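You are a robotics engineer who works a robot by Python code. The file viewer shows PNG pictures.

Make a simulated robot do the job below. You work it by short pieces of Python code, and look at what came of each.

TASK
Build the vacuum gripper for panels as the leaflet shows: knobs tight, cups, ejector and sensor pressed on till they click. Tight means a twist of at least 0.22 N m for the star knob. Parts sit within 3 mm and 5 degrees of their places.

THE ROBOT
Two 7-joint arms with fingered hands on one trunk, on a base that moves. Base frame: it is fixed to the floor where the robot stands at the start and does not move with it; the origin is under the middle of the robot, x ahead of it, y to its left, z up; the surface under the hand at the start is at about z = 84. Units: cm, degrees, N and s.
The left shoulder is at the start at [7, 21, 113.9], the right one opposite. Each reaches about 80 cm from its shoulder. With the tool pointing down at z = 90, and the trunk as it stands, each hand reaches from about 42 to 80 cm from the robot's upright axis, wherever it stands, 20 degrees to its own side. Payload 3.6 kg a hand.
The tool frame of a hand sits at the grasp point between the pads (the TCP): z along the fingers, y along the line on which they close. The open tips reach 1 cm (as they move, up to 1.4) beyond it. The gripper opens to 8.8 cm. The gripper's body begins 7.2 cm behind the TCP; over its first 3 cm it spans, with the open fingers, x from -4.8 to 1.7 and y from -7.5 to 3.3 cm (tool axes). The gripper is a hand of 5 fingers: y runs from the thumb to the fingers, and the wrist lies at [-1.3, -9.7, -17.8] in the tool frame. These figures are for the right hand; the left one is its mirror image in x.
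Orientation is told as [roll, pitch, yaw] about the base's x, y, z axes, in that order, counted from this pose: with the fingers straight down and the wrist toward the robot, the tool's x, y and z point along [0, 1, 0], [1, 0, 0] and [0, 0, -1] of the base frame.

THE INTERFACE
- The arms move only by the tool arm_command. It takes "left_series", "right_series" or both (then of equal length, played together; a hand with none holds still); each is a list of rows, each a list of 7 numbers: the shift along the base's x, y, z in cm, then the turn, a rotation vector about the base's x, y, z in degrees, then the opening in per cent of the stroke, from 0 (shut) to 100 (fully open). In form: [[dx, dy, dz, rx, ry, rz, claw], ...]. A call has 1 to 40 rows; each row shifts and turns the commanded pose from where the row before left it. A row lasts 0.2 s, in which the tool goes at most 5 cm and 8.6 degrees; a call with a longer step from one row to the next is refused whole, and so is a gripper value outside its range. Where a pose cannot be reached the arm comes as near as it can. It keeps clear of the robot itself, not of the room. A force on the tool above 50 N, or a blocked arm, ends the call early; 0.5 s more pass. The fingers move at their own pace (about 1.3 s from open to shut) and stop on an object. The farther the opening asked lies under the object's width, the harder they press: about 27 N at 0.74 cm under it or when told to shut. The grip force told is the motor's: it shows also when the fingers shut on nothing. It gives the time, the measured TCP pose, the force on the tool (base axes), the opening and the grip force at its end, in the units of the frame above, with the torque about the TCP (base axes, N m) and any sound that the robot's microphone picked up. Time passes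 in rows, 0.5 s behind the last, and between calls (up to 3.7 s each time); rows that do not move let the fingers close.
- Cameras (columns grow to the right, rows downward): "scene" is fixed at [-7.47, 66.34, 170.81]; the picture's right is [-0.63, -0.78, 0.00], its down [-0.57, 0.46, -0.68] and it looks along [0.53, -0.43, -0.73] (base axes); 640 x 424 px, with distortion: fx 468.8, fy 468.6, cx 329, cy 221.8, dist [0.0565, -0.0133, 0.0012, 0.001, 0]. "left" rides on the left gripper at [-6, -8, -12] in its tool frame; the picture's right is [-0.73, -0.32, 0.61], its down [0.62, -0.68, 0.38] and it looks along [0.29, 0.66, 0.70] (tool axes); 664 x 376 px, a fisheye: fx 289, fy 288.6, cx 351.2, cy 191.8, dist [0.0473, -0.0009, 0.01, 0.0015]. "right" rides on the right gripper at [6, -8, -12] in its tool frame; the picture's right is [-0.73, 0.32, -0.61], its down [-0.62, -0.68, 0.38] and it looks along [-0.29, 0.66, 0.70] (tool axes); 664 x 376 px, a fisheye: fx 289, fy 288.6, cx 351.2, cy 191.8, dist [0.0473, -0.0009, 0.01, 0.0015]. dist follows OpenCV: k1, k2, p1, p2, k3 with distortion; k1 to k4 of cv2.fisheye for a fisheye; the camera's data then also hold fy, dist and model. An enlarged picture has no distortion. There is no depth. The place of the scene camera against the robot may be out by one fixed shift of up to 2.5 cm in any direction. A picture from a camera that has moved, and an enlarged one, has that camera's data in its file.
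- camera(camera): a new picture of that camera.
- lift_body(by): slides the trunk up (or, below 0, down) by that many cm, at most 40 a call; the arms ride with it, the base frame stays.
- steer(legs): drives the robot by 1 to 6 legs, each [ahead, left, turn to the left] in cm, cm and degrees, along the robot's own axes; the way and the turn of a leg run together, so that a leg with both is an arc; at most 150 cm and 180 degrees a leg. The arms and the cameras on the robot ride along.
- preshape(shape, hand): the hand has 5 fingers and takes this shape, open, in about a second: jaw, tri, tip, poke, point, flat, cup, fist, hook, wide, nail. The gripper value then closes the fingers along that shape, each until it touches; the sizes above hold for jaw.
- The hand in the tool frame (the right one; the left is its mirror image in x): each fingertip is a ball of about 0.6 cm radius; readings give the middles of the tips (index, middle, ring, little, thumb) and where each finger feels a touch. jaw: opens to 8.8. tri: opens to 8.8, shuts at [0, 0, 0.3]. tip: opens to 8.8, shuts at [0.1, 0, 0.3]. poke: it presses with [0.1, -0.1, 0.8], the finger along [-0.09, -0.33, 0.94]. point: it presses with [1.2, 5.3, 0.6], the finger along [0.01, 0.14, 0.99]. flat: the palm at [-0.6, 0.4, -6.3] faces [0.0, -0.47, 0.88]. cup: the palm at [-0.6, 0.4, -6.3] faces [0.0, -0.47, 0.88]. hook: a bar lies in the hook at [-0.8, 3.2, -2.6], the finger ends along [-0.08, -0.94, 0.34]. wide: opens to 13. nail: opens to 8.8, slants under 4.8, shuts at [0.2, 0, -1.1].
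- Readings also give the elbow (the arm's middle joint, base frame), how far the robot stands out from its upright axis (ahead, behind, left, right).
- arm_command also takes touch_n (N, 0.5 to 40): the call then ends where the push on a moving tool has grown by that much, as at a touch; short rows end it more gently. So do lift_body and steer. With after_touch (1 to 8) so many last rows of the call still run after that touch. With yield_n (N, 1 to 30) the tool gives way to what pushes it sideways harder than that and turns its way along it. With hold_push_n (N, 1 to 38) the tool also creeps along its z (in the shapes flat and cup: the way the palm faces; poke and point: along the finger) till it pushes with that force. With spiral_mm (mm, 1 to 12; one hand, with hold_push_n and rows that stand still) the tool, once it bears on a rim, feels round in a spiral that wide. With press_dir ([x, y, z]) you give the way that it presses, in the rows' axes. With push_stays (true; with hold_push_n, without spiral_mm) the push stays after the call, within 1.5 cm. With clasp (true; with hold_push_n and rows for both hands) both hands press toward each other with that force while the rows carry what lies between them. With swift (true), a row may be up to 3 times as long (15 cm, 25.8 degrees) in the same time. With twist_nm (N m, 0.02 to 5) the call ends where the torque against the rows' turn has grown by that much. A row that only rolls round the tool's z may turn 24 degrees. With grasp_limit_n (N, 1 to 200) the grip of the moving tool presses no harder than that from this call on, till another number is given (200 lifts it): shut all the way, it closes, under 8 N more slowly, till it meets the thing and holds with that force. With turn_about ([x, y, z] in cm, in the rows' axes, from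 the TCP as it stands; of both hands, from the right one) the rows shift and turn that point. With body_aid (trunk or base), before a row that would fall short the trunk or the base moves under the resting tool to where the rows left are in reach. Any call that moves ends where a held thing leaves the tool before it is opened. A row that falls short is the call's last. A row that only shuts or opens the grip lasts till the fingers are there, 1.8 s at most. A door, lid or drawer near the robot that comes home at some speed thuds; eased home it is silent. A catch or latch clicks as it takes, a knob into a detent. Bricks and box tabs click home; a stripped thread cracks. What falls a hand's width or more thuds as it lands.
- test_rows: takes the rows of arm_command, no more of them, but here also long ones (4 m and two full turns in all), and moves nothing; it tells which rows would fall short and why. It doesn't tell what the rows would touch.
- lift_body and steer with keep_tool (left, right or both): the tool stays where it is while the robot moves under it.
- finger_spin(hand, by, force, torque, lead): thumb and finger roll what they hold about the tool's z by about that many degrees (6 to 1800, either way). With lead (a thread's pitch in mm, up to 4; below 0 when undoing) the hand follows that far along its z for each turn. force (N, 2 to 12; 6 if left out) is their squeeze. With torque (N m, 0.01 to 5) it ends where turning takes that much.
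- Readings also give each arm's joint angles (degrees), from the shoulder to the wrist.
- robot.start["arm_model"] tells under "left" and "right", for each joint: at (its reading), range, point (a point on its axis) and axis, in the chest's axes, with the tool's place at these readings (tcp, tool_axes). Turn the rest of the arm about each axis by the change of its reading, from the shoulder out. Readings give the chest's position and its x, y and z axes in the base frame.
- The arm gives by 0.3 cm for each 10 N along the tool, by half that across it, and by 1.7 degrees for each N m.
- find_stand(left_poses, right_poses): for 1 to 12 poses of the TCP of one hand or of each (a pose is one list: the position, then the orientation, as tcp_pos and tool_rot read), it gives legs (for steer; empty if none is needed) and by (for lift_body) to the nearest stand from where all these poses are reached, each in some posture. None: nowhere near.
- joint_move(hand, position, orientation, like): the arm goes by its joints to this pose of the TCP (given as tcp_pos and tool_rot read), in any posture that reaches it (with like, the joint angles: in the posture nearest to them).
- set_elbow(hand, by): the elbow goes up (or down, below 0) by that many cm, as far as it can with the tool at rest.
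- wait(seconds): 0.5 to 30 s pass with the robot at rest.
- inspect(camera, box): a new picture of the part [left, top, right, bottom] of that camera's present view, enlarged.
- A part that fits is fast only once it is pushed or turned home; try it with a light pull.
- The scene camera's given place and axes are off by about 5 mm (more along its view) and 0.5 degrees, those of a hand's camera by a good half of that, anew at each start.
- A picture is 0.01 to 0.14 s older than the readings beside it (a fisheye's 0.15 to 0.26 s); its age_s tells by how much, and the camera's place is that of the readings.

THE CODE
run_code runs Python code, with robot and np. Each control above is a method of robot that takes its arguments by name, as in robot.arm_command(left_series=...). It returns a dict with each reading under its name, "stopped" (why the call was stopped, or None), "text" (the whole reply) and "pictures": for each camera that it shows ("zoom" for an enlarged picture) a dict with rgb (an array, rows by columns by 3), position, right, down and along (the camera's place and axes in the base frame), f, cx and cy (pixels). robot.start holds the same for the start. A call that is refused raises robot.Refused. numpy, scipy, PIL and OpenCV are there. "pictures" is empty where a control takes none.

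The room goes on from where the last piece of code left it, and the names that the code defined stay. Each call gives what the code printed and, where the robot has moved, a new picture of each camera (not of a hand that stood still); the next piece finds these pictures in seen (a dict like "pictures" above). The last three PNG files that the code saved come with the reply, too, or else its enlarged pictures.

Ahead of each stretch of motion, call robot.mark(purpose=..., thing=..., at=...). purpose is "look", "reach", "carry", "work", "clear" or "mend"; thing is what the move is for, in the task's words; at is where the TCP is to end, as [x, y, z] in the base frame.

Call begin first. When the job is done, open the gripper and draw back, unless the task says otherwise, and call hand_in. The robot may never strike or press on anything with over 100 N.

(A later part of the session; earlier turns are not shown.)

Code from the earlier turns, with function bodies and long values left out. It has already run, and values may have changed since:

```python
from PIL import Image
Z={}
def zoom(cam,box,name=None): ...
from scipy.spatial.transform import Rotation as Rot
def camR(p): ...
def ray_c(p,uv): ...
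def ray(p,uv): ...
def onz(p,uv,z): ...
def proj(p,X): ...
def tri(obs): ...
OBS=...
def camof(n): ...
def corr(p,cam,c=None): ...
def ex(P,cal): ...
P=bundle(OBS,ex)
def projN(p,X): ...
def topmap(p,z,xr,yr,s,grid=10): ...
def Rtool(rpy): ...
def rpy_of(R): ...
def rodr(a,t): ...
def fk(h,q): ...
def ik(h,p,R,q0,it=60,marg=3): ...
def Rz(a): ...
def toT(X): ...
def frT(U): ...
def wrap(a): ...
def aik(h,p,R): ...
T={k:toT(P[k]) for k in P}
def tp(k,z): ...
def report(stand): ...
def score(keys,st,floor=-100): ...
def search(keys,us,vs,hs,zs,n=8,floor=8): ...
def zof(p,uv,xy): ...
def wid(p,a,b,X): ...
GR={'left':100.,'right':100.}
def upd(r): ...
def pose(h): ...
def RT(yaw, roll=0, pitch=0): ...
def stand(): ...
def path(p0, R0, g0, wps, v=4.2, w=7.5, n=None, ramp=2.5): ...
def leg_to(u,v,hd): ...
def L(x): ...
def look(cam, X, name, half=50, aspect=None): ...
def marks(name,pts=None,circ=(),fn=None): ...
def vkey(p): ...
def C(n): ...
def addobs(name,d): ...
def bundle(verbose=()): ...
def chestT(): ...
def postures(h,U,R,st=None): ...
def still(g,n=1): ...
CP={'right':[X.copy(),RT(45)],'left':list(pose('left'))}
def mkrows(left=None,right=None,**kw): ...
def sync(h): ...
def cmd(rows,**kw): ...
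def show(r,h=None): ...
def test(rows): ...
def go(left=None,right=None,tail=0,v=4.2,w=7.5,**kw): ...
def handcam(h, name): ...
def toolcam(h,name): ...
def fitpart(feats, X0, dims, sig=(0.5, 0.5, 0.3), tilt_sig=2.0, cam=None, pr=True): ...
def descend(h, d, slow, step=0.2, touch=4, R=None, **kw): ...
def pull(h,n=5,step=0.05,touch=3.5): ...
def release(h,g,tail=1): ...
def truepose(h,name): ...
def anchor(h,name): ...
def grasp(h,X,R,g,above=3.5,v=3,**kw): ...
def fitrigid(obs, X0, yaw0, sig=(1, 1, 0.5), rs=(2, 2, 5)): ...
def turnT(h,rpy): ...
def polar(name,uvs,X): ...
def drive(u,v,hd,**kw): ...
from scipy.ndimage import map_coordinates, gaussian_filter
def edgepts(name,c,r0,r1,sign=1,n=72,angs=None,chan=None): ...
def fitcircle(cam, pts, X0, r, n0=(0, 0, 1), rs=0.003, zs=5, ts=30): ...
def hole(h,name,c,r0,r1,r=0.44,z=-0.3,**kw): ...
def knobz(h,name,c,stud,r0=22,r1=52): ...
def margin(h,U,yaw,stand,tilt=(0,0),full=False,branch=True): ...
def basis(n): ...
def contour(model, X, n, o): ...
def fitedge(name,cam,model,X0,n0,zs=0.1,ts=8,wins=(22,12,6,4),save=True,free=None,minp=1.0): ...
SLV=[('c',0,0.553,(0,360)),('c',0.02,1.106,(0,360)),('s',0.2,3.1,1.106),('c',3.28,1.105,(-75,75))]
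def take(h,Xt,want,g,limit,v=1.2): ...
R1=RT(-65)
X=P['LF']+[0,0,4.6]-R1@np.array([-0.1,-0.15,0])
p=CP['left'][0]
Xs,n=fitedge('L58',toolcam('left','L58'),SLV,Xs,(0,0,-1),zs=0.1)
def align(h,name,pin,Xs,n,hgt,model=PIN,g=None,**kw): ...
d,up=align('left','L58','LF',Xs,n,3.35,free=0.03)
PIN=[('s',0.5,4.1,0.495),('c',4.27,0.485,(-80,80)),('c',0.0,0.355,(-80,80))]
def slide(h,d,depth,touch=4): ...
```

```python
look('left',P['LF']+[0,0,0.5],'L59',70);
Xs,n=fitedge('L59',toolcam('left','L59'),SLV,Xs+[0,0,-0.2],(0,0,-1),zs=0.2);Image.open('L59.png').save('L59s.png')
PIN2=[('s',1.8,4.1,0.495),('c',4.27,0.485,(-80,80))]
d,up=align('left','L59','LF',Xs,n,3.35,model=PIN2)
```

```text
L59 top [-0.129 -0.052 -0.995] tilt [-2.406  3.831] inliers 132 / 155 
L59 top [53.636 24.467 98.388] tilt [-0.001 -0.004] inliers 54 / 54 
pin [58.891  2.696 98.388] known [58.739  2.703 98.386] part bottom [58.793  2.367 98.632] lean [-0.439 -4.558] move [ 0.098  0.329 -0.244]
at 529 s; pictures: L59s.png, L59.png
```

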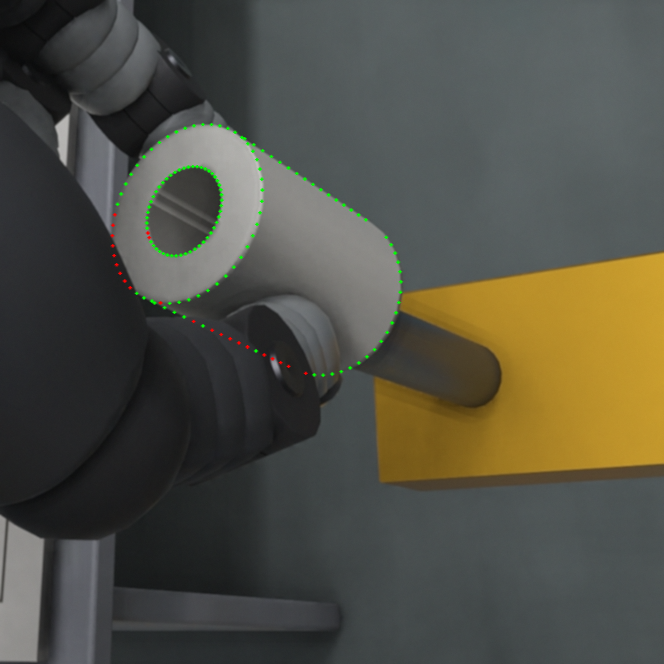

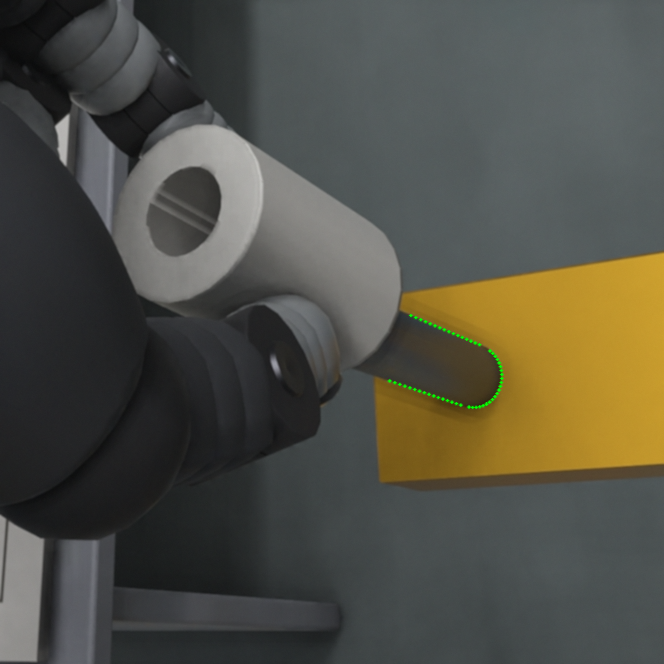

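```python
robot.mark(purpose='mend',thing='sleeve',at=L(CP['left'][0]+frT([0,0.45,0.3])))
d=frT([0.03,0.45,0])
r=cmd({'left_series':[L([0,0,0.25,0,0,0,0]),L([d[0]*.5,d[1]*.5,0.1,0,0,0,0]),L([d[0]*.5,d[1]*.5,0,0,0,0,0])]+still(0,1)})
look('left',P['LF']+[0,0,0.5],'L60',70);handcam('left','L60')
Xs,n=fitedge('L60',toolcam('left','L60'),SLV,Xs,n,zs=0.2);Image.open('L60.png').save('L60s.png')
d,up=align('left','L60','LF',Xs,n,3.35,model=PIN2);print(toT(truepose('left','L60')[0]),toT(truepose('left','L59')[0]),toT(truepose('left','L58')[0]))
look('scene',P['LF']+[0,0,1],'S60',53);pt,Rt=truepose('left','L60');marks('S60',['LF'],[(pt+Rt@Xs,1.1),(pt+Rt@(Xs-3.35*n),1.1)]);Image.open('S60.png').crop((220,110,420,280)).resize((800,680),Image.LANCZOS).save('S60.png')
```

```text
dev [-0.099 -0.057 -0.03 ] [-0.287  0.132 -0.499]
left T [ 58.74    2.631 101.2  ] rpy [ -0.2   0.1 -65.2] F [-0.3, 0.3, 0.9] Fm None M [-0.02, 0.0, 0.0] w 1.91 g 7.1 q [118.9, 39.7, -114.6, 115.4, 99.9, -40.1, 13.1] touch [[-0.05, 1.02, 0.26], None, None, None, [-0.04, -1.15, 0.22]]
  t 529.9 stopped: None ["left joints allow a turn about the tool's z of: [80.0, -150.0]"]
L60 top [-0.119 -0.081 -0.95 ] tilt [-2.024  3.481] inliers 134 / 155 
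L60 top [53.429 24.459 98.386] tilt [-0.    -0.013] inliers 53 / 54 
pin [58.696  2.765 98.386] known [58.739  2.703 98.386] part bottom [58.658  2.9   98.762] lean [-0.175 -4.088] move [ 0.038 -0.135 -0.376]
[ 58.787   2.639 101.153] [ 58.902   2.109 100.978] [ 58.753   2.912 103.12 ]
S60 LF [319.9 230.3];
at 530 s; pictures: scene, left, L60s.png, L60.png, S60.png
```

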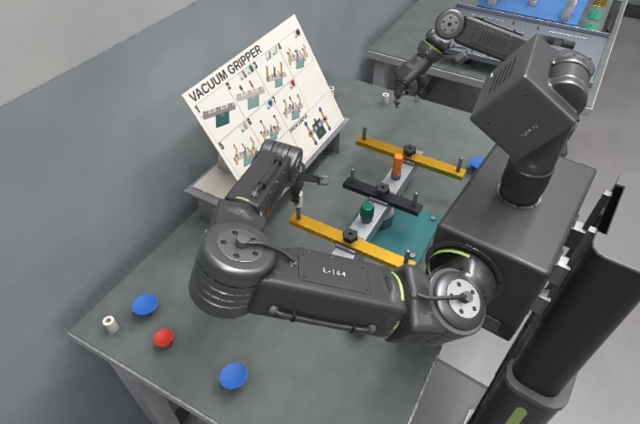

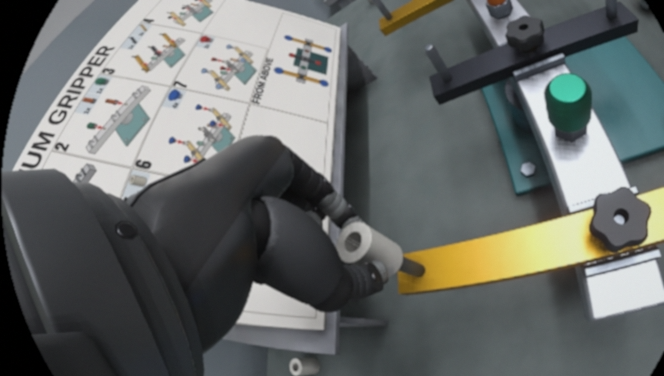

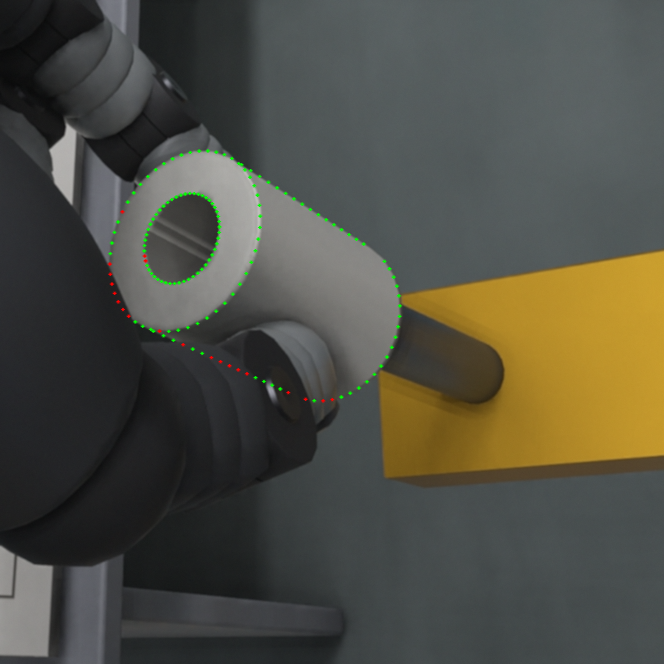

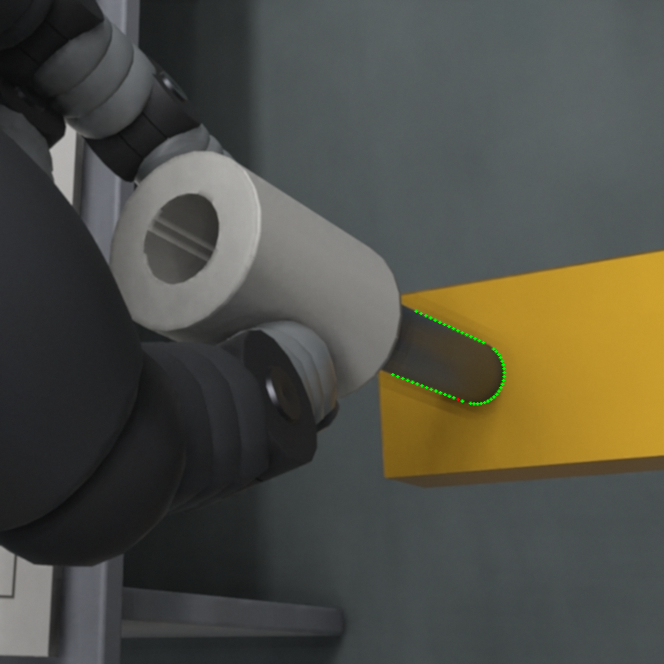

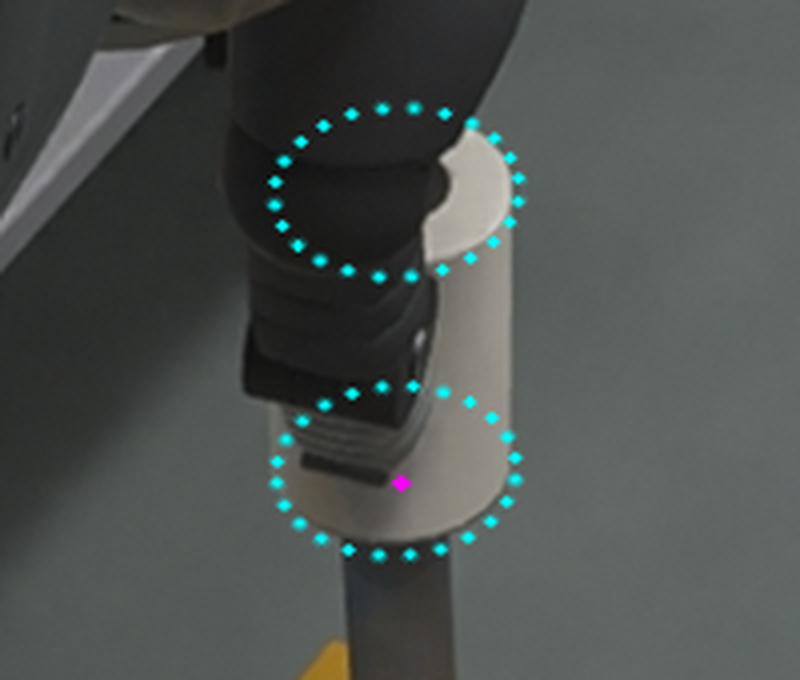

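```python
robot.mark(purpose='carry',thing='sleeve',at=L(CP['left'][0]-[0,0,4.6]))
d=frT([0.03,-0.10,0]);e=frT([0.0,0.06,0])
rows=[L([d[0],d[1],0,0,0,0,0])]+still(0,1)+[[0,0,-0.15,0,0,0,0]]*6+[L([e[0],e[1],-0.3,0,0,0,0])]*3+[[0,0,-0.42,0,0,0,0]]*6+[[0,0,-0.15,0,0,0,0]]*4
z0=pose('left')[0][2];r=cmd({'left_series':rows},touch_n=4);print('slid on by',z0-r['left_tcp_pos'][2]-0.4)
look('left',P['LF']-[0,0,1.5],'L61',70);handcam('left','L61')
Xs,n=fitedge('L61',toolcam('left','L61'),SLV,Xs,n,zs=0.2);pt,Rt=truepose('left','L61');print(toT(pt+Rt@Xs),np.degrees(toT(Rt@n)))
```

```text
resync [ 0.028 -0.03   0.288] [ 0.003 -0.106 -0.575]
left T [58.889  2.732 96.59 ] rpy [  0.1   0.1 -65.4] F [-0.6, -1.2, 1.2] Fm None M [0.0, -0.01, 0.01] w 1.66 g 6.2 q [114.8, 38.9, -118.5, 115.9, 92.0, -34.9, 16.6] touch [[-0.01, 0.9, 0.29], None, None, None, [-0.15, -1.17, 0.22]]
  t 534.9 stopped: stopped in row 21 (left hand): the force on the tool changed by as much as was asked; the commanded pose now lies on the row's line, as far along as the tool got ["left joints allow a turn about the tool's z of: [90.0, -160.0]", "stopped in row 21 (left hand): the force on the tool changed by as much as was asked; the commanded pose now lies on the row's line, as far along as the tool got"]
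slid on by 4.209999999999999
L61 top [-0.166 -0.244 -1.085] tilt [-0.142  0.178] inliers 101 / 155 
[58.582  2.915 97.671] [ 0.068 -0.297 57.295]
at 535 s; pictures: scene, left, L61.png
```

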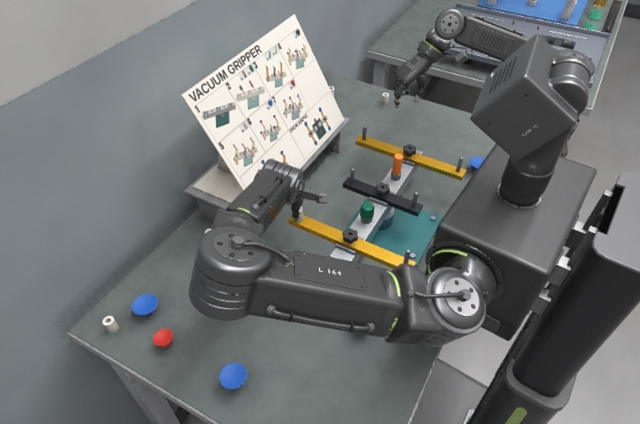

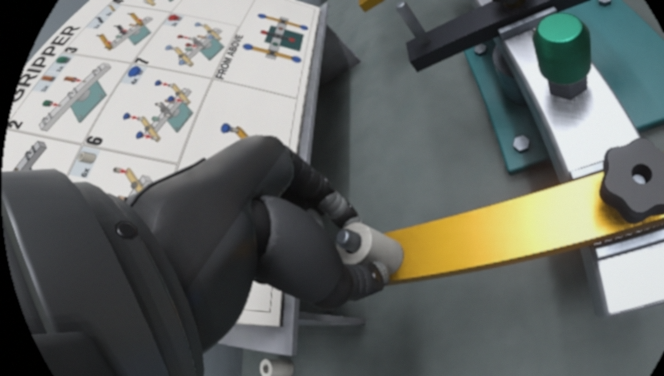

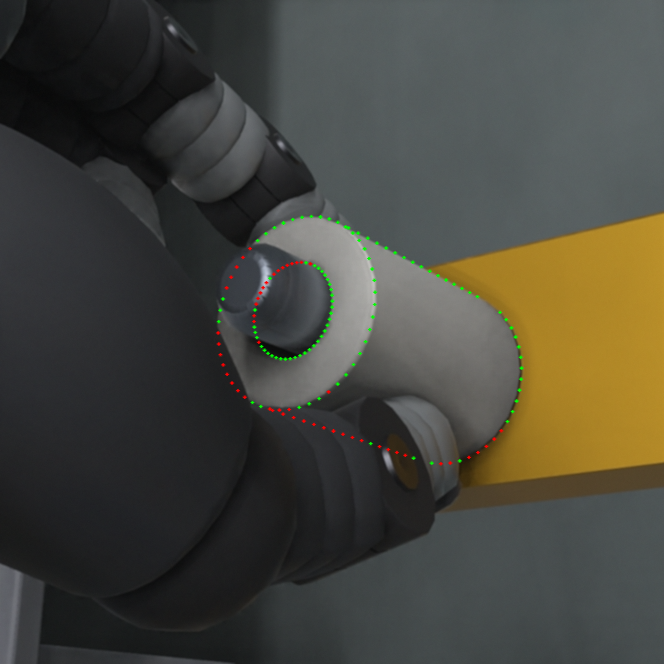

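```python
p=CP['left'][0]
robot.mark(purpose='clear',thing='sleeve',at=L(p+[0,0,4]))
release('left',42)
RollA=Rot.from_rotvec([0,-18,0],degrees=True).as_matrix();R1=RT(-15)@RollA;print('tool z',toT(R1[:,2]),'camera',toT(R1@np.array([-6,-8,-11.9])))
Xg=P['slvA']-[0,0,1.05]-R1@np.array([0,-0.06,0.25]);X=Xg+[0,0,2.9]+frT([0,0.3,0])
robot.mark(purpose='reach',thing='sleeve',at=L(Xg))
r=go(left=[(p+[0,0,4],None,42),(frT([62,13,101.5]),RT(-48)@Rot.from_rotvec([0,-6,0],degrees=True).as_matrix(),42),(frT([75,17,97.5]),R1,42),(X+frT([0,1.5,3]),R1,42),(X,R1,42)],v=3.4,tail=1)
look('left',P['slvA'],'L62',55);handcam('left','L62');pt,Rt=truepose('left','L62')
Xs,n=fitedge('L62',toolcam('left','L62'),SLV,Rt.T@(P['slvA']-pt),Rt.T@np.array([0,0,1.]),zs=0.06,ts=1)
look('scene',P['slvA']+[0,0,6],'S62',70)
```

```text
dev [ 0.017  0.015 -0.01 ] [0. 0. 0.]
left T [58.906  2.747 96.58 ] rpy [  0.1   0.1 -65.4] F [0.1, -0.5, -0.7] Fm [-0.09, -0.24, 0.11] M [-0.01, 0.0, 0.03] w 3.62 g 0.0 q [114.8, 38.9, -118.6, 115.9, 91.9, -34.9, 16.7] touch None
  t 536.5 stopped: None ["left joints allow a turn about the tool's z of: [90.0, -160.0]"]
tool z [-0.08  -0.298 -0.951] camera [-8.253  0.111 13.172]
test: 17 ['every row is in reach']
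dev [-0.033  0.277 -0.178] [-0.198 -0.025  0.4  ]
left T [78.875 12.287 89.08 ] rpy [-18.2   0.  -14.6] F [-1.1, 0.4, 0.9] Fm None M [-0.02, 0.03, -0.02] w 3.67 g 0.0 q [99.5, 35.6, -122.3, 76.0, 100.5, -25.8, 35.1] touch None
  t 540.3 stopped: None ["left joints allow a turn about the tool's z of: [60.0, -90.0]"]
L62 top [-0.109  0.072  2.264] tilt [-18.374  -0.414] inliers 145 / 155
at 540 s; pictures: scene, left, L62.png
```

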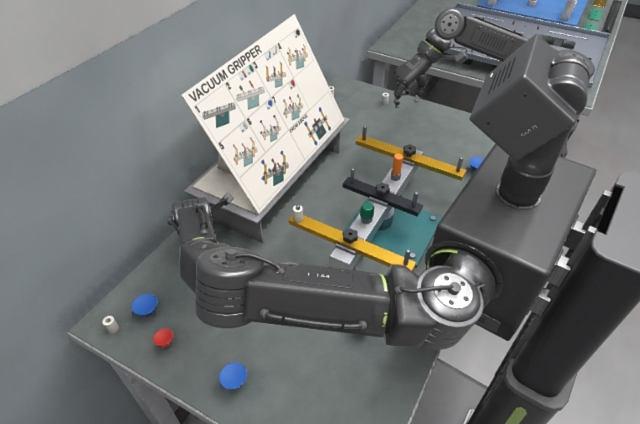

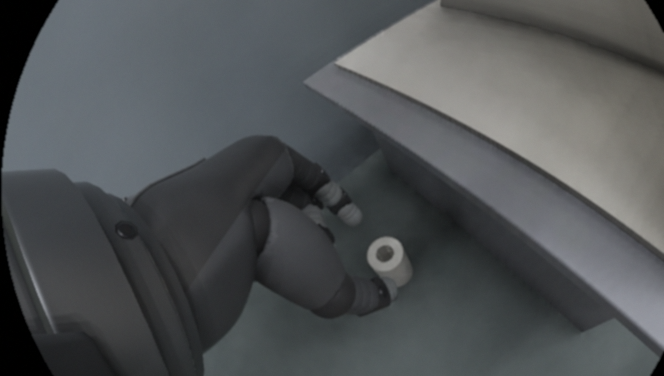

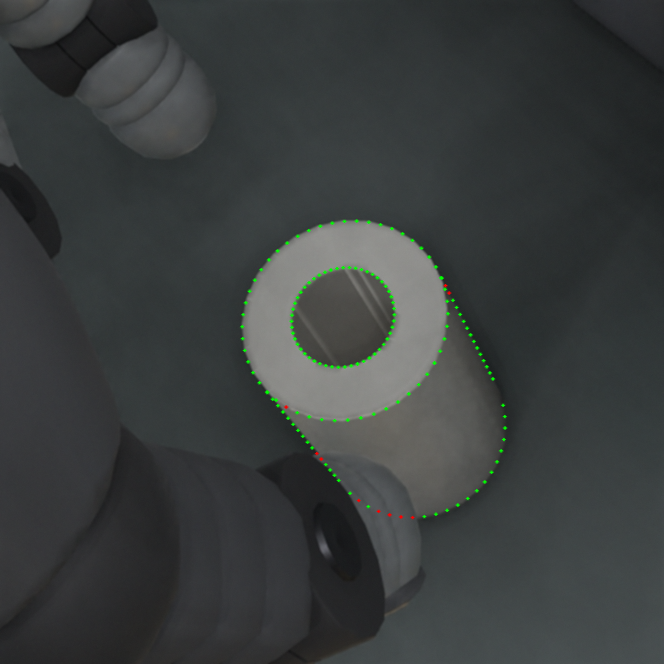

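```python
WA=np.array([0,-0.08,0.25])+1.05*n
r=take('left',Xs,WA,38,8)
look('left',pose('left')[0]-[0,0,0.5],'L63',55);handcam('left','L63')
Xs,n=fitedge('L63',toolcam('left','L63'),SLV,WA,n,zs=0.15)
```

```text
move [-0.029 -0.732 -2.931]
test: 8 ['every row is in reach']
dev [0.067 0.128 0.008] [-0.149 -0.019  0.3  ]
left T [78.937 11.476 86.29 ] rpy [-18.2   0.  -14.6] F [-1.0, 0.0, 0.3] Fm [-0.02, -0.01, -0.05] M [-0.02, -0.02, -0.02] w 1.5 g 3.4 q [96.0, 33.4, -122.6, 73.7, 98.4, -23.1, 36.7] touch [[0.1, 0.9, 0.28], None, None, None, [0.2, -1.05, 0.17]]
  t 543.6 stopped: None ["left joints allow a turn about the tool's z of: [0.0, -90.0]"]
[[0.08, 1.17, 0.32], [0.78, -0.27, -4.53], [2.08, -0.52, -5.2], [2.98, -0.6, -5.73], [-0.01, -1.55, 0.28]]
L63 top [-0.121  0.047 -0.544] tilt [-18.019  -2.255] inliers 35 / 155
at 544 s; pictures: scene, left, L63.png
```

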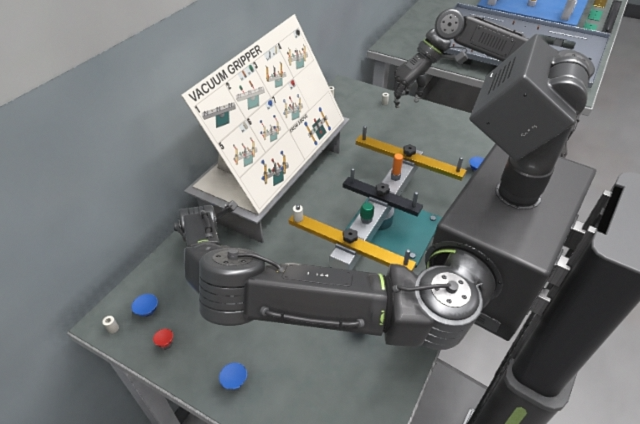

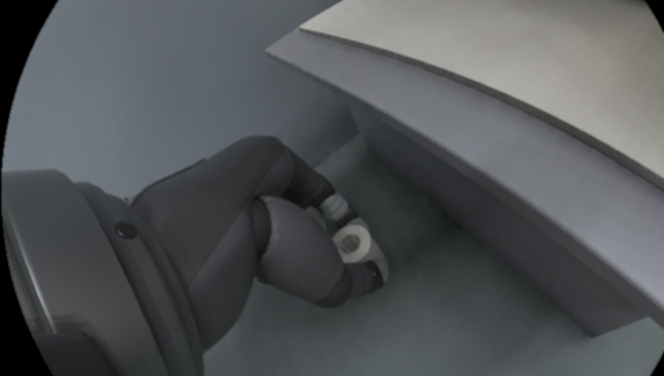

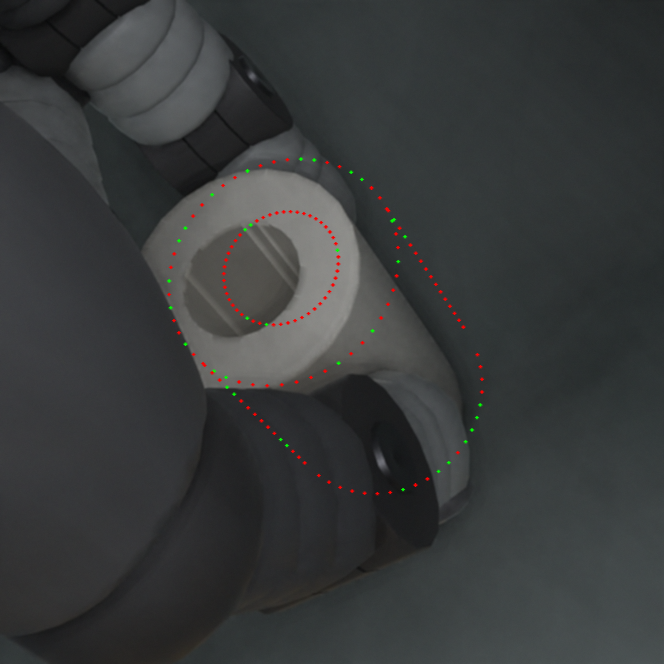

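```python
t=toolcam('left','L63');n0=pose('left')[1].T@np.array([0,0,1.])
Xs,n=fitedge('L63',t,SLV,onz(t,(241,281),-0.75),n0,zs=0.15)
print('axis at tip level',Xs+n*(0.28-Xs[2])/n[2]);pt,Rt=truepose('left','L63');print(toT(pt),toT(pt+Rt@Xs),T['slvA'],toT(truepose('left','L62')[0]))
```

```text
L63 top [ 0.045 -0.123 -1.023] tilt [-17.735   0.857] inliers 98 / 155 
axis at tip level [ 0.47  -0.144  0.28 ]
[78.891 11.577 86.175] [78.865 11.958 87.133] [78.83  11.652 87.17 ] [78.777 12.271 89.101]
at 544 s; pictures: L63.png
```

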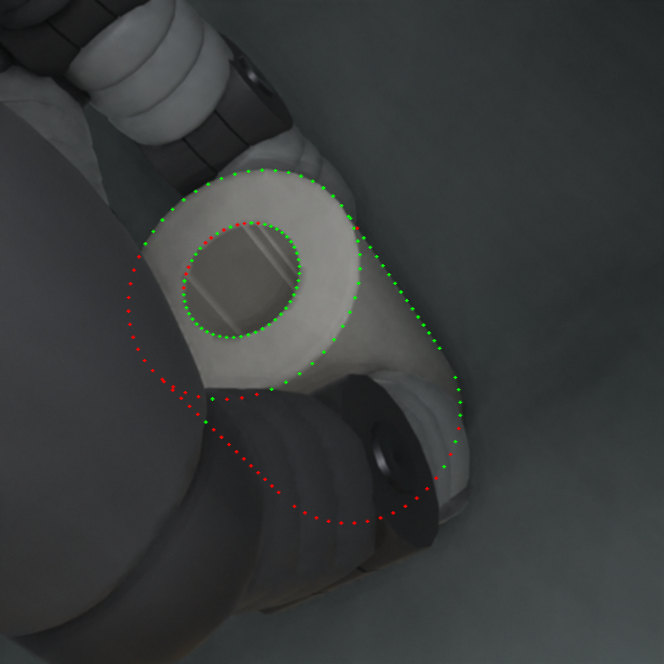

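```python
d=CP['left'][1]@np.array([0.5,-0.04,0.0]);d[2]=0.05;print(toT(d))
robot.mark(purpose='mend',thing='sleeve',at=L(CP['left'][0]+d))
r=cmd({'left_series':still(36,1)+[L(np.r_[d/2,0,0,0,36])]*2+still(36,2)+still(0,1)},grasp_limit_n=7);print(r['left_fingertips'])
look('left',pose('left')[0]-[0,0,0.5],'L64',55);handcam('left','L64')
def findsleeve(h,name,X0,n0,zs=0.15,save=True):
    t=toolcam(h,name);best=None
    im=Z[name]['rgb'].astype(float).mean(2);im=gaussian_filter(im,2);a,b=basis(np.array(n0,float));th=np.linspace(0,2*np.pi,36,endpoint=False)[:,None];ring=np.cos(th)*a+np.sin(th)*b
    for dx in np.arange(-0.8,0.81,0.08):
        for dy in np.arange(-0.8,0.81,0.08):
            Xc=np.array(X0)+dx*a+dy*b;v=[map_coordinates(im,projN(t,Xc+r_*ring)[:,::-1].T,order=1,mode='nearest') for r_ in(0.45,0.66,1.0,1.22)]
            sc=np.clip(v[1]-v[0],-25,25).mean()+np.clip(v[2]-v[3],-25,25).mean()
            if best is None or sc>best[0]: best=(sc,Xc)
    Xs,n=fitedge(name,t,SLV,best[1],n0,zs=zs,wins=(14,8,5,4),save=save);print('axis at tip level',Xs+n*(0.28-Xs[2])/n[2]);return Xs,n
Xs,n=findsleeve('left','L64',np.array([-0.35,-0.1,-0.85]),n)
```

```text
[0.083 0.47  0.05 ]
dev [-0.034  0.022 -0.114] [-0.112 -0.014  0.125]
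left T [78.932 11.866 86.23 ] rpy [-18.2   0.  -14.7] F [0.6, 0.3, -0.4] Fm [-0.07, 0.16, 0.18] M [-0.01, -0.01, -0.04] w 1.8 g 3.1 q [95.7, 33.9, -122.1, 73.5, 98.9, -23.4, 35.5] touch [[0.08, 1.06, 0.21], None, None, None, [0.03, -1.09, 0.17]]
  t 547.0 stopped: None ["left joints allow a turn about the tool's z of: [0.0, -90.0]"]
[[-0.08, 1.42, 0.2], [0.68, -0.34, -4.29], [2.13, -0.56, -4.89], [3.01, -0.63, -5.43], [0.04, -1.5, 0.26]]
L64 top [-0.289 -0.106 -0.949] tilt [-18.765   0.767] inliers 118 / 155 
axis at tip level [ 0.137 -0.124  0.28 ]
at 547 s; pictures: scene, left, L64.png
```

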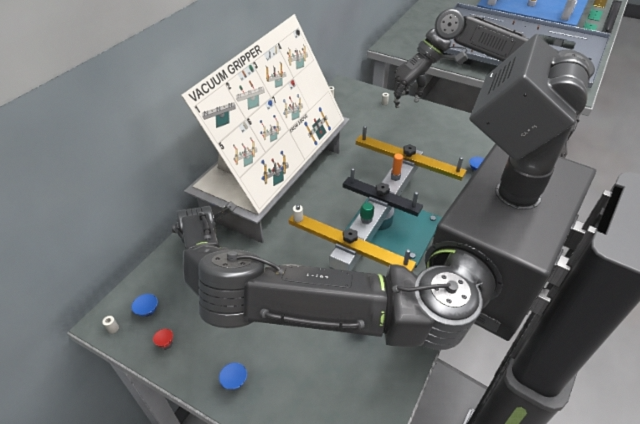

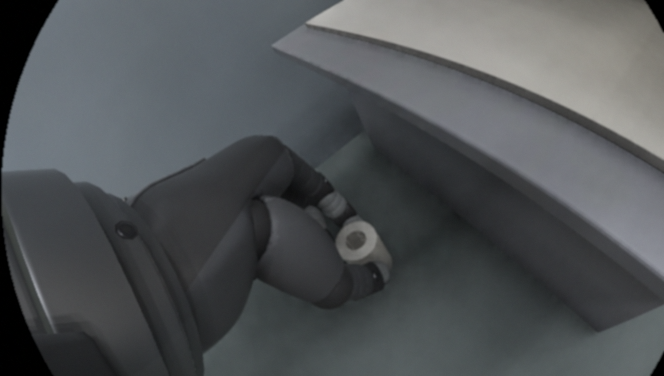

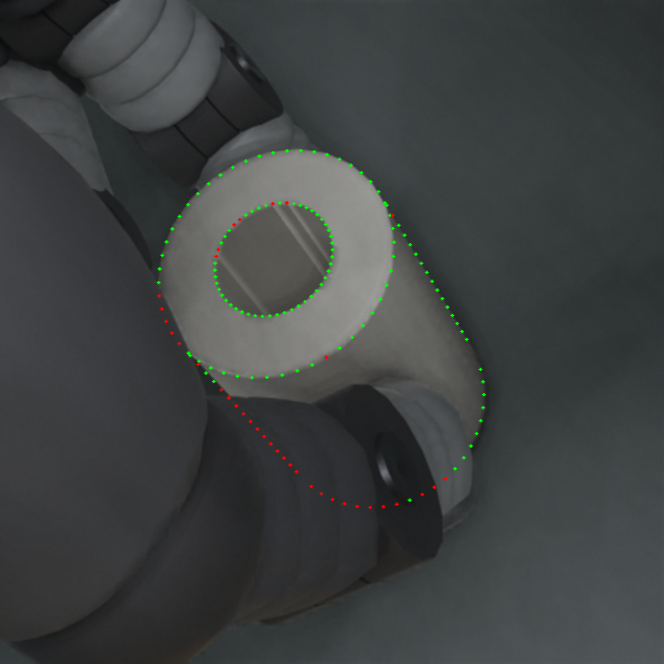

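```python
print([(y,round(margin('left',T['MF']+[0,0,2],y,stand(),tilt=(-18,0)))) for y in(-30,-45,-60,-75,-90)])
R1=RT(-50,-18.3);X=P['MF']+[0,0,2.0+3.35]-R1@Xs;p=CP['left'][0]
robot.mark(purpose='carry',thing='sleeve',at=L(X-[0,0,6.2]))
r=go(left=[(p+frT([0,0.8,3.5]),None,0),(frT([76,16,97]),None,0),(frT([63,15,103]),RT(-32,-18.3),0),(frT([54.5,0,104.2]),R1,0),(X+[0,0,1.0]+frT([0,2,0]),R1,0),(X,R1,0)],v=3.4,tail=2)
look('left',P['MF']+[0,0,2.0],'L65',65);handcam('left','L65')
Xs,n=findsleeve('left','L65',Xs,n);Image.open('L65.png').save('L65s.png')
d,up=align('left','L65','MF',Xs,n,3.35,model=PIN2)
```

```text
[(-30, 34), (-45, 38), (-60, 38), (-75, 36), (-90, 30)]
test: 22 ['every row is in reach']
dev [ 0.01  -0.081  0.134] [ 0.129 -0.182  0.   ]
left T [ 53.702 -14.432 102.88 ] rpy [-18.1  -0.1 -50. ] F [-0.3, 0.4, 0.4] Fm [0.02, -0.25, -0.3] M [-0.02, 0.0, 0.0] w 1.54 g 3.0 q [120.2, 13.1, -112.7, 105.2, 97.9, -30.9, 55.1] touch [[0.2, 1.0, 0.34], None, None, None, [0.12, -1.1, 0.17]]
  t 551.8 stopped: None ["left joints allow a turn about the tool's z of: [90.0, -90.0]"]
L65 top [-0.104 -0.107 -0.902] tilt [-18.539  -1.007] inliers 118 / 155 
axis at tip level [ 0.3   -0.086  0.28 ]
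L65 top [55.038  6.848 98.386] tilt [0.005 0.01 ] inliers 46 / 54 
pin [ 53.621 -14.175  98.386] known [ 53.642 -14.254  98.388] part bottom [ 53.824 -14.142 100.362] lean [-1.294  0.359] move [-0.204 -0.033 -1.976]
at 552 s; pictures: scene, left, L65s.png, L65.png
```

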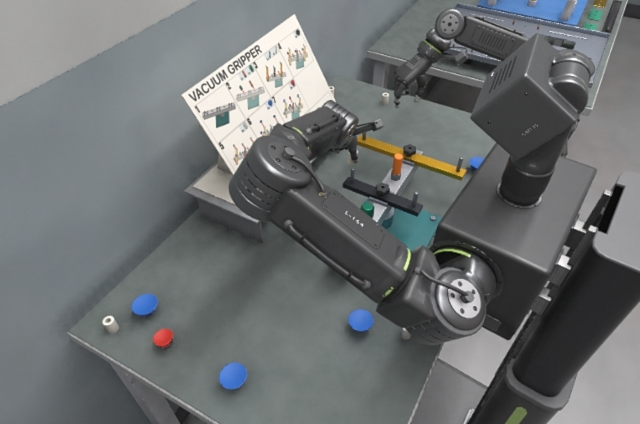

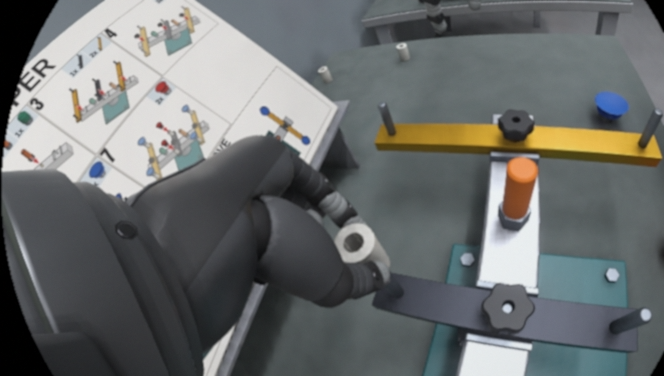

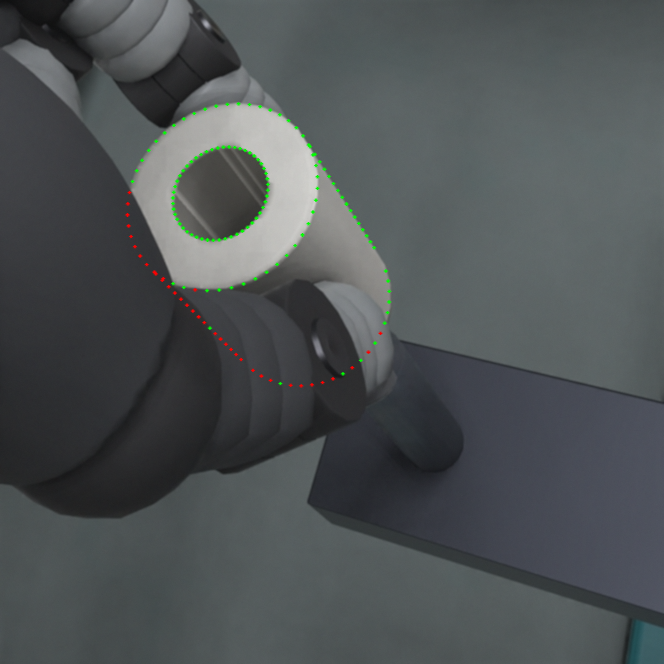

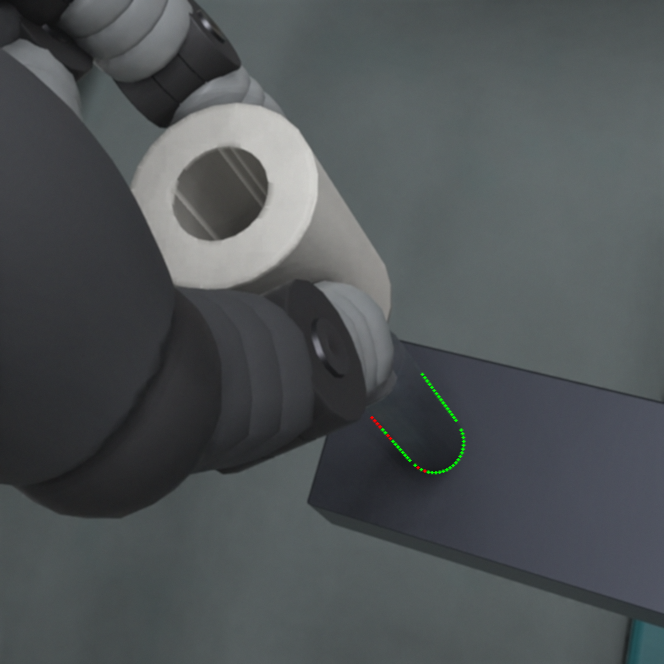

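```python
def near(h,d,gap=0.35):
    g=GR[h];dz=d[2]+gap
    return cmd({h+'_series':[L([d[0]*.5,d[1]*.5,dz*.2,0,0,0,g]),L([d[0]*.5,d[1]*.5,dz*.35,0,0,0,g]),L([0,0,dz*.3,0,0,0,g]),L([0,0,dz*.15,0,0,0,g])]+still(g,1)})
def measure(h,name,pin,Xs,n):
    look(h,P[pin]+[0,0,0.3],name,72);handcam(h,name)
    Xs,n=findsleeve(h,name,Xs,n,zs=0.1);a=np.array(Image.open(name+'.png'))
    d,up=align(h,name,pin,Xs,n,3.35,model=PIN3);b=np.array(Image.open(name+'.png'));m=(b!=Z[name]['rgb']).any(2);a[m]=b[m];Image.fromarray(a).save(name+'.png');return Xs,n,d,up
PIN3=[('s',2.2,4.1,0.495),('c',4.27,0.485,(-80,80))]
r=near('left',d)
Xs,n,d,up=measure('left','L66','MF',Xs,n)
look('scene',P['MF']+[0,0,1],'S66',53);pt,Rt=truepose('left','L66');marks('S66',['MF'],[(pt+Rt@Xs,1.1),(pt+Rt@(Xs-3.35*n),1.1)]);Image.open('S66.png').crop((220,110,420,280)).resize((800,680),Image.LANCZOS).save('S66.png')
```

```text
dev [0.121 0.034 0.   ] [ 0.097 -0.137  0.   ]
left T [ 53.612 -14.363 101.15 ] rpy [-18.1  -0.1 -50. ] F [0.8, 0.0, 0.0] Fm None M [0.0, 0.0, 0.02] w 1.57 g 3.2 q [119.3, 12.2, -114.5, 105.8, 94.1, -29.0, 58.3] touch [[0.09, 0.98, 0.39], None, None, None, [0.19, -1.01, 0.18]]
  t 553.0 stopped: None ["left joints allow a turn about the tool's z of: [90.0, -90.0]"]
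L66 top [-0.111 -0.06  -0.925] tilt [-18.441  -0.534] inliers 120 / 155 
axis at tip level [ 0.298 -0.048  0.28 ]
L66 top [55.027  6.787 98.386] tilt [0.005 0.014] inliers 42 / 54 
pin [ 53.587 -14.227  98.386] known [ 53.642 -14.254  98.388] part bottom [ 53.699 -14.379  98.722] lean [-0.853  0.11 ] move [-0.112  0.152 -0.336]
S66 MF [319.3 229. ];
at 553 s; pictures: scene, left, L66.png, S66.png
```

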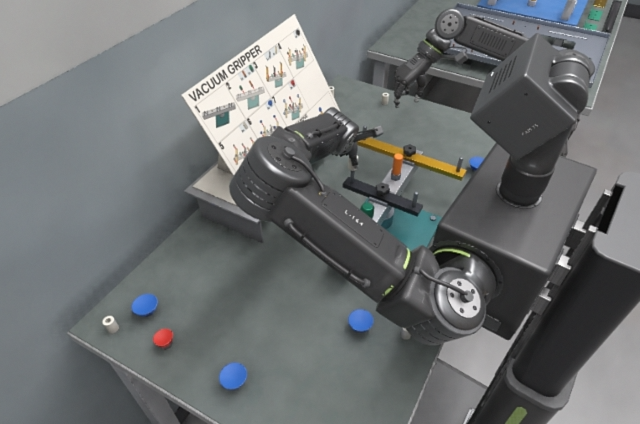

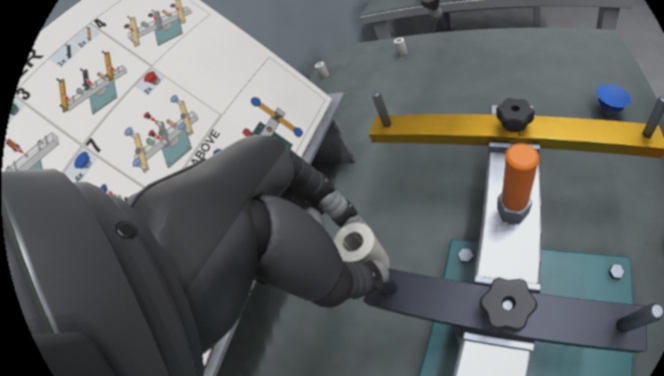

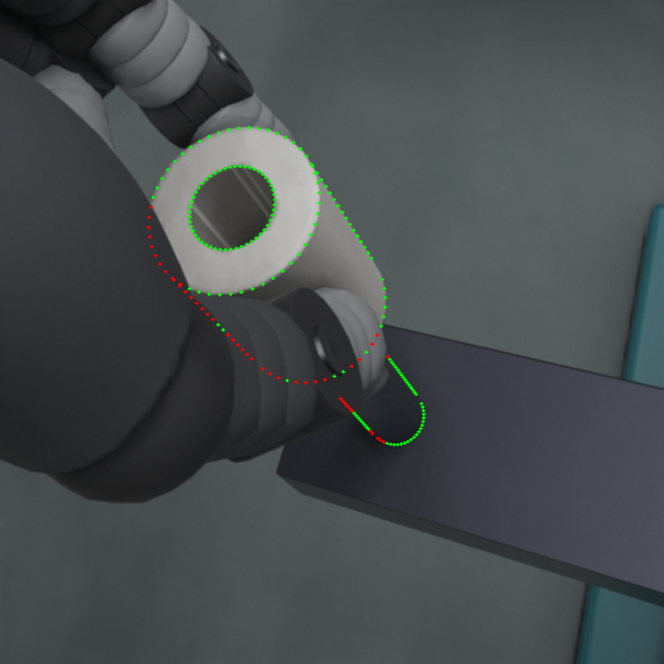

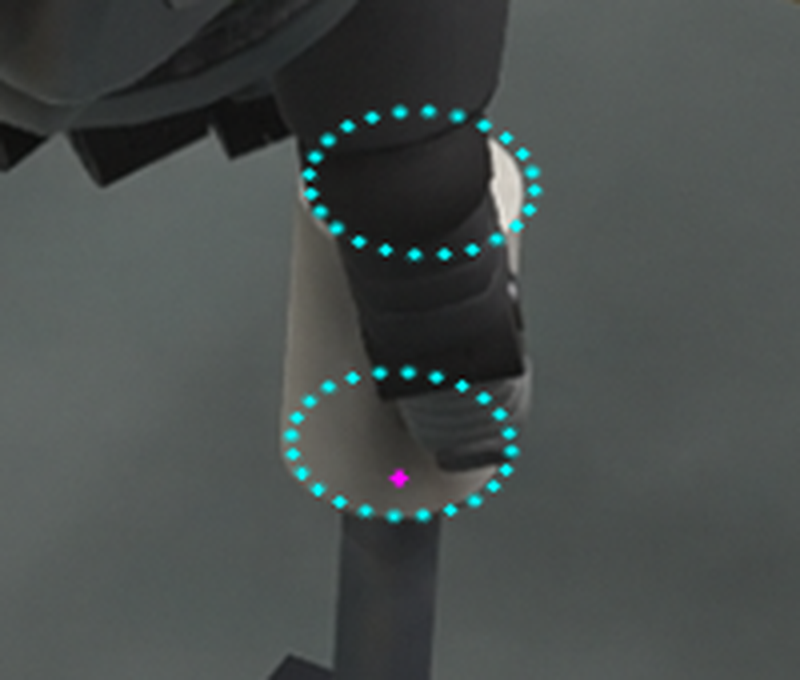

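```python
def seat(h,d,depth=4.27,touch=4,k=0.85):
    g=GR[h];dn=lambda s,m:[[0,0,-s,0,0,0,g]]*m
    rest=-d[2]+depth-0.9-0.35;m=int(np.ceil(rest/0.48))
    rows={h+'_series':[L([d[0]*k,d[1]*k,0,0,0,0,g])]+still(g,1)+dn(0.15,6)+dn(round(rest/m,3),m)+dn(0.15,4)}
    assert test(rows);z0=pose(h)[0][2];r=cmd(rows,touch_n=touch);s=z0-r[h+'_tcp_pos'][2]+d[2];print('hand went past the tip by',round(s,2));return r,s
r,s=seat('left',d,touch=2.5)
look('left',P['MF']-[0,0,1.5],'L67',70);handcam('left','L67')
Xs,n=findsleeve('left','L67',Xs,n,zs=0.25);pt,Rt=truepose('left','L67');print(toT(pt+Rt@Xs),np.degrees(toT(Rt@n)))
```

```text
test: 19 ['every row is in reach']
resync [0.137 0.061 0.203] [ 0.073 -0.103  0.   ]
left T [ 53.558 -14.201  96.5  ] rpy [-18.1  -0.1 -50. ] F [0.0, -2.7, 0.2] Fm None M [-0.01, -0.01, 0.0] w 1.72 g 4.6 q [113.3, 11.9, -116.3, 106.7, 81.5, -27.5, 66.0] touch [[0.17, 1.11, 0.29], None, None, None, [0.07, -1.07, 0.23]]
  t 557.4 stopped: stopped in row 19 (left hand): the force on the tool changed by as much as was asked; the commanded pose now lies on the row's line, as far along as the tool got ["left joints allow a turn about the tool's z of: [10.0, -100.0]", "stopped in row 19 (left hand): the force on the tool changed by as much as was asked; the commanded pose now lies on the row's line, as far along as the tool got"]
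hand went past the tip by 4.31
L67 top [-0.164  0.004 -1.086] tilt [-18.191   0.209] inliers 99 / 155 
axis at tip level [ 0.294 -0.001  0.28 ]
[ 53.622 -14.253  97.607] [-0.268 -0.34  57.294]
at 557 s; pictures: scene, left, L67.png
```

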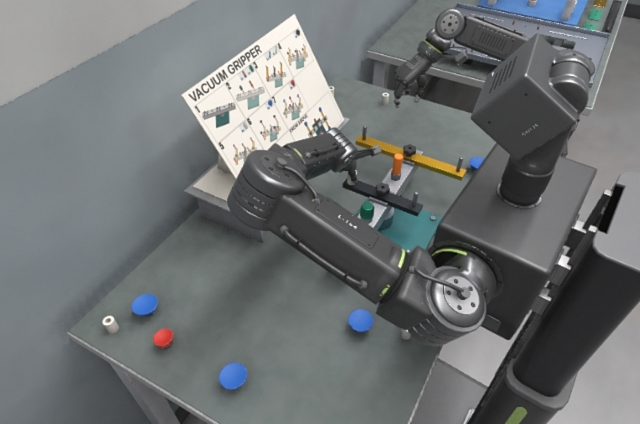

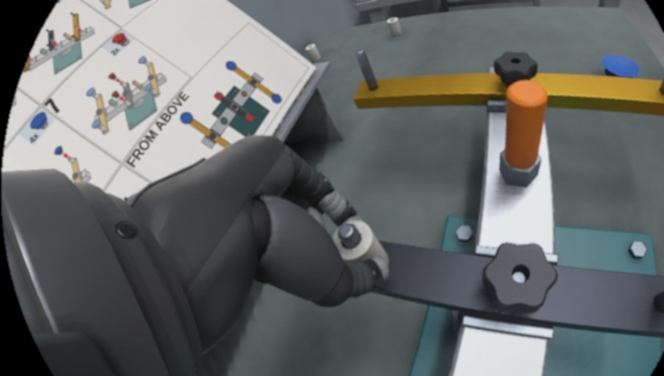

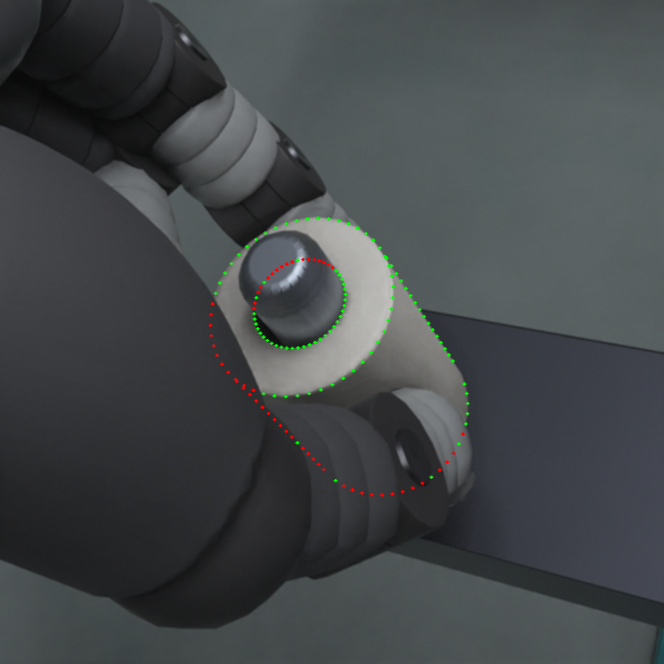

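```python
p=CP['left'][0]
robot.mark(purpose='clear',thing='sleeve',at=L(p+[0,0,4]))
release('left',42)
R1=RT(0);X=P['slvC']+[0,0,2.1]
robot.mark(purpose='reach',thing='sleeve',at=L(P['slvC']-[0,0,0.8]))
r=go(left=[(p+[0,0,4.5],None,42),(frT([54.5,2,104]),RT(-46,-12),42),(frT([66,26,102]),RT(-22,-3),44),(X+[0,0,3.5],R1,44),(X,R1,44)],tail=2)
look('left',P['slvC'],'L68',55);handcam('left','L68');pt,Rt=truepose('left','L68')
Xs,n=findsleeve('left','L68',Rt.T@(P['slvC']-pt),Rt.T@np.array([0,0,1.]),zs=0.06)
```

```text
dev [-0.184 -0.002  0.11 ] [0. 0. 0.]
left T [ 53.374 -14.203  96.61 ] rpy [-18.1  -0.1 -50. ] F [-0.6, 0.1, 0.6] Fm [-0.12, -0.94, -0.13] M [-0.03, 0.0, 0.04] w 3.6 g 0.1 q [113.3, 11.9, -116.3, 106.7, 81.5, -27.6, 66.1] touch None
  t 558.9 stopped: None ["left joints allow a turn about the tool's z of: [10.0, -100.0]"]
test: 23 ['every row is in reach']
dev [-0.173 -0.132  0.199] [-0.186 -0.075  0.1  ]
left T [81.148 40.678 89.47 ] rpy [-0.2  0.   0.1] F [0.0, 0.0, 0.3] Fm [0.02, 0.44, -0.39] M [-0.01, -0.03, -0.01] w 3.8 g 0.0 q [99.0, 53.0, -121.4, 62.5, 95.8, -35.3, 17.4] touch None
  t 563.8 stopped: None ["left joints allow a turn about the tool's z of: [40.0, -90.0]"]
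L68 top [0.096 0.028 2.287] tilt [-0.508 -0.43 ] inliers 144 / 155 
axis at tip level [0.078 0.013 0.28 ]
at 564 s; pictures: scene, left, L68.png
```

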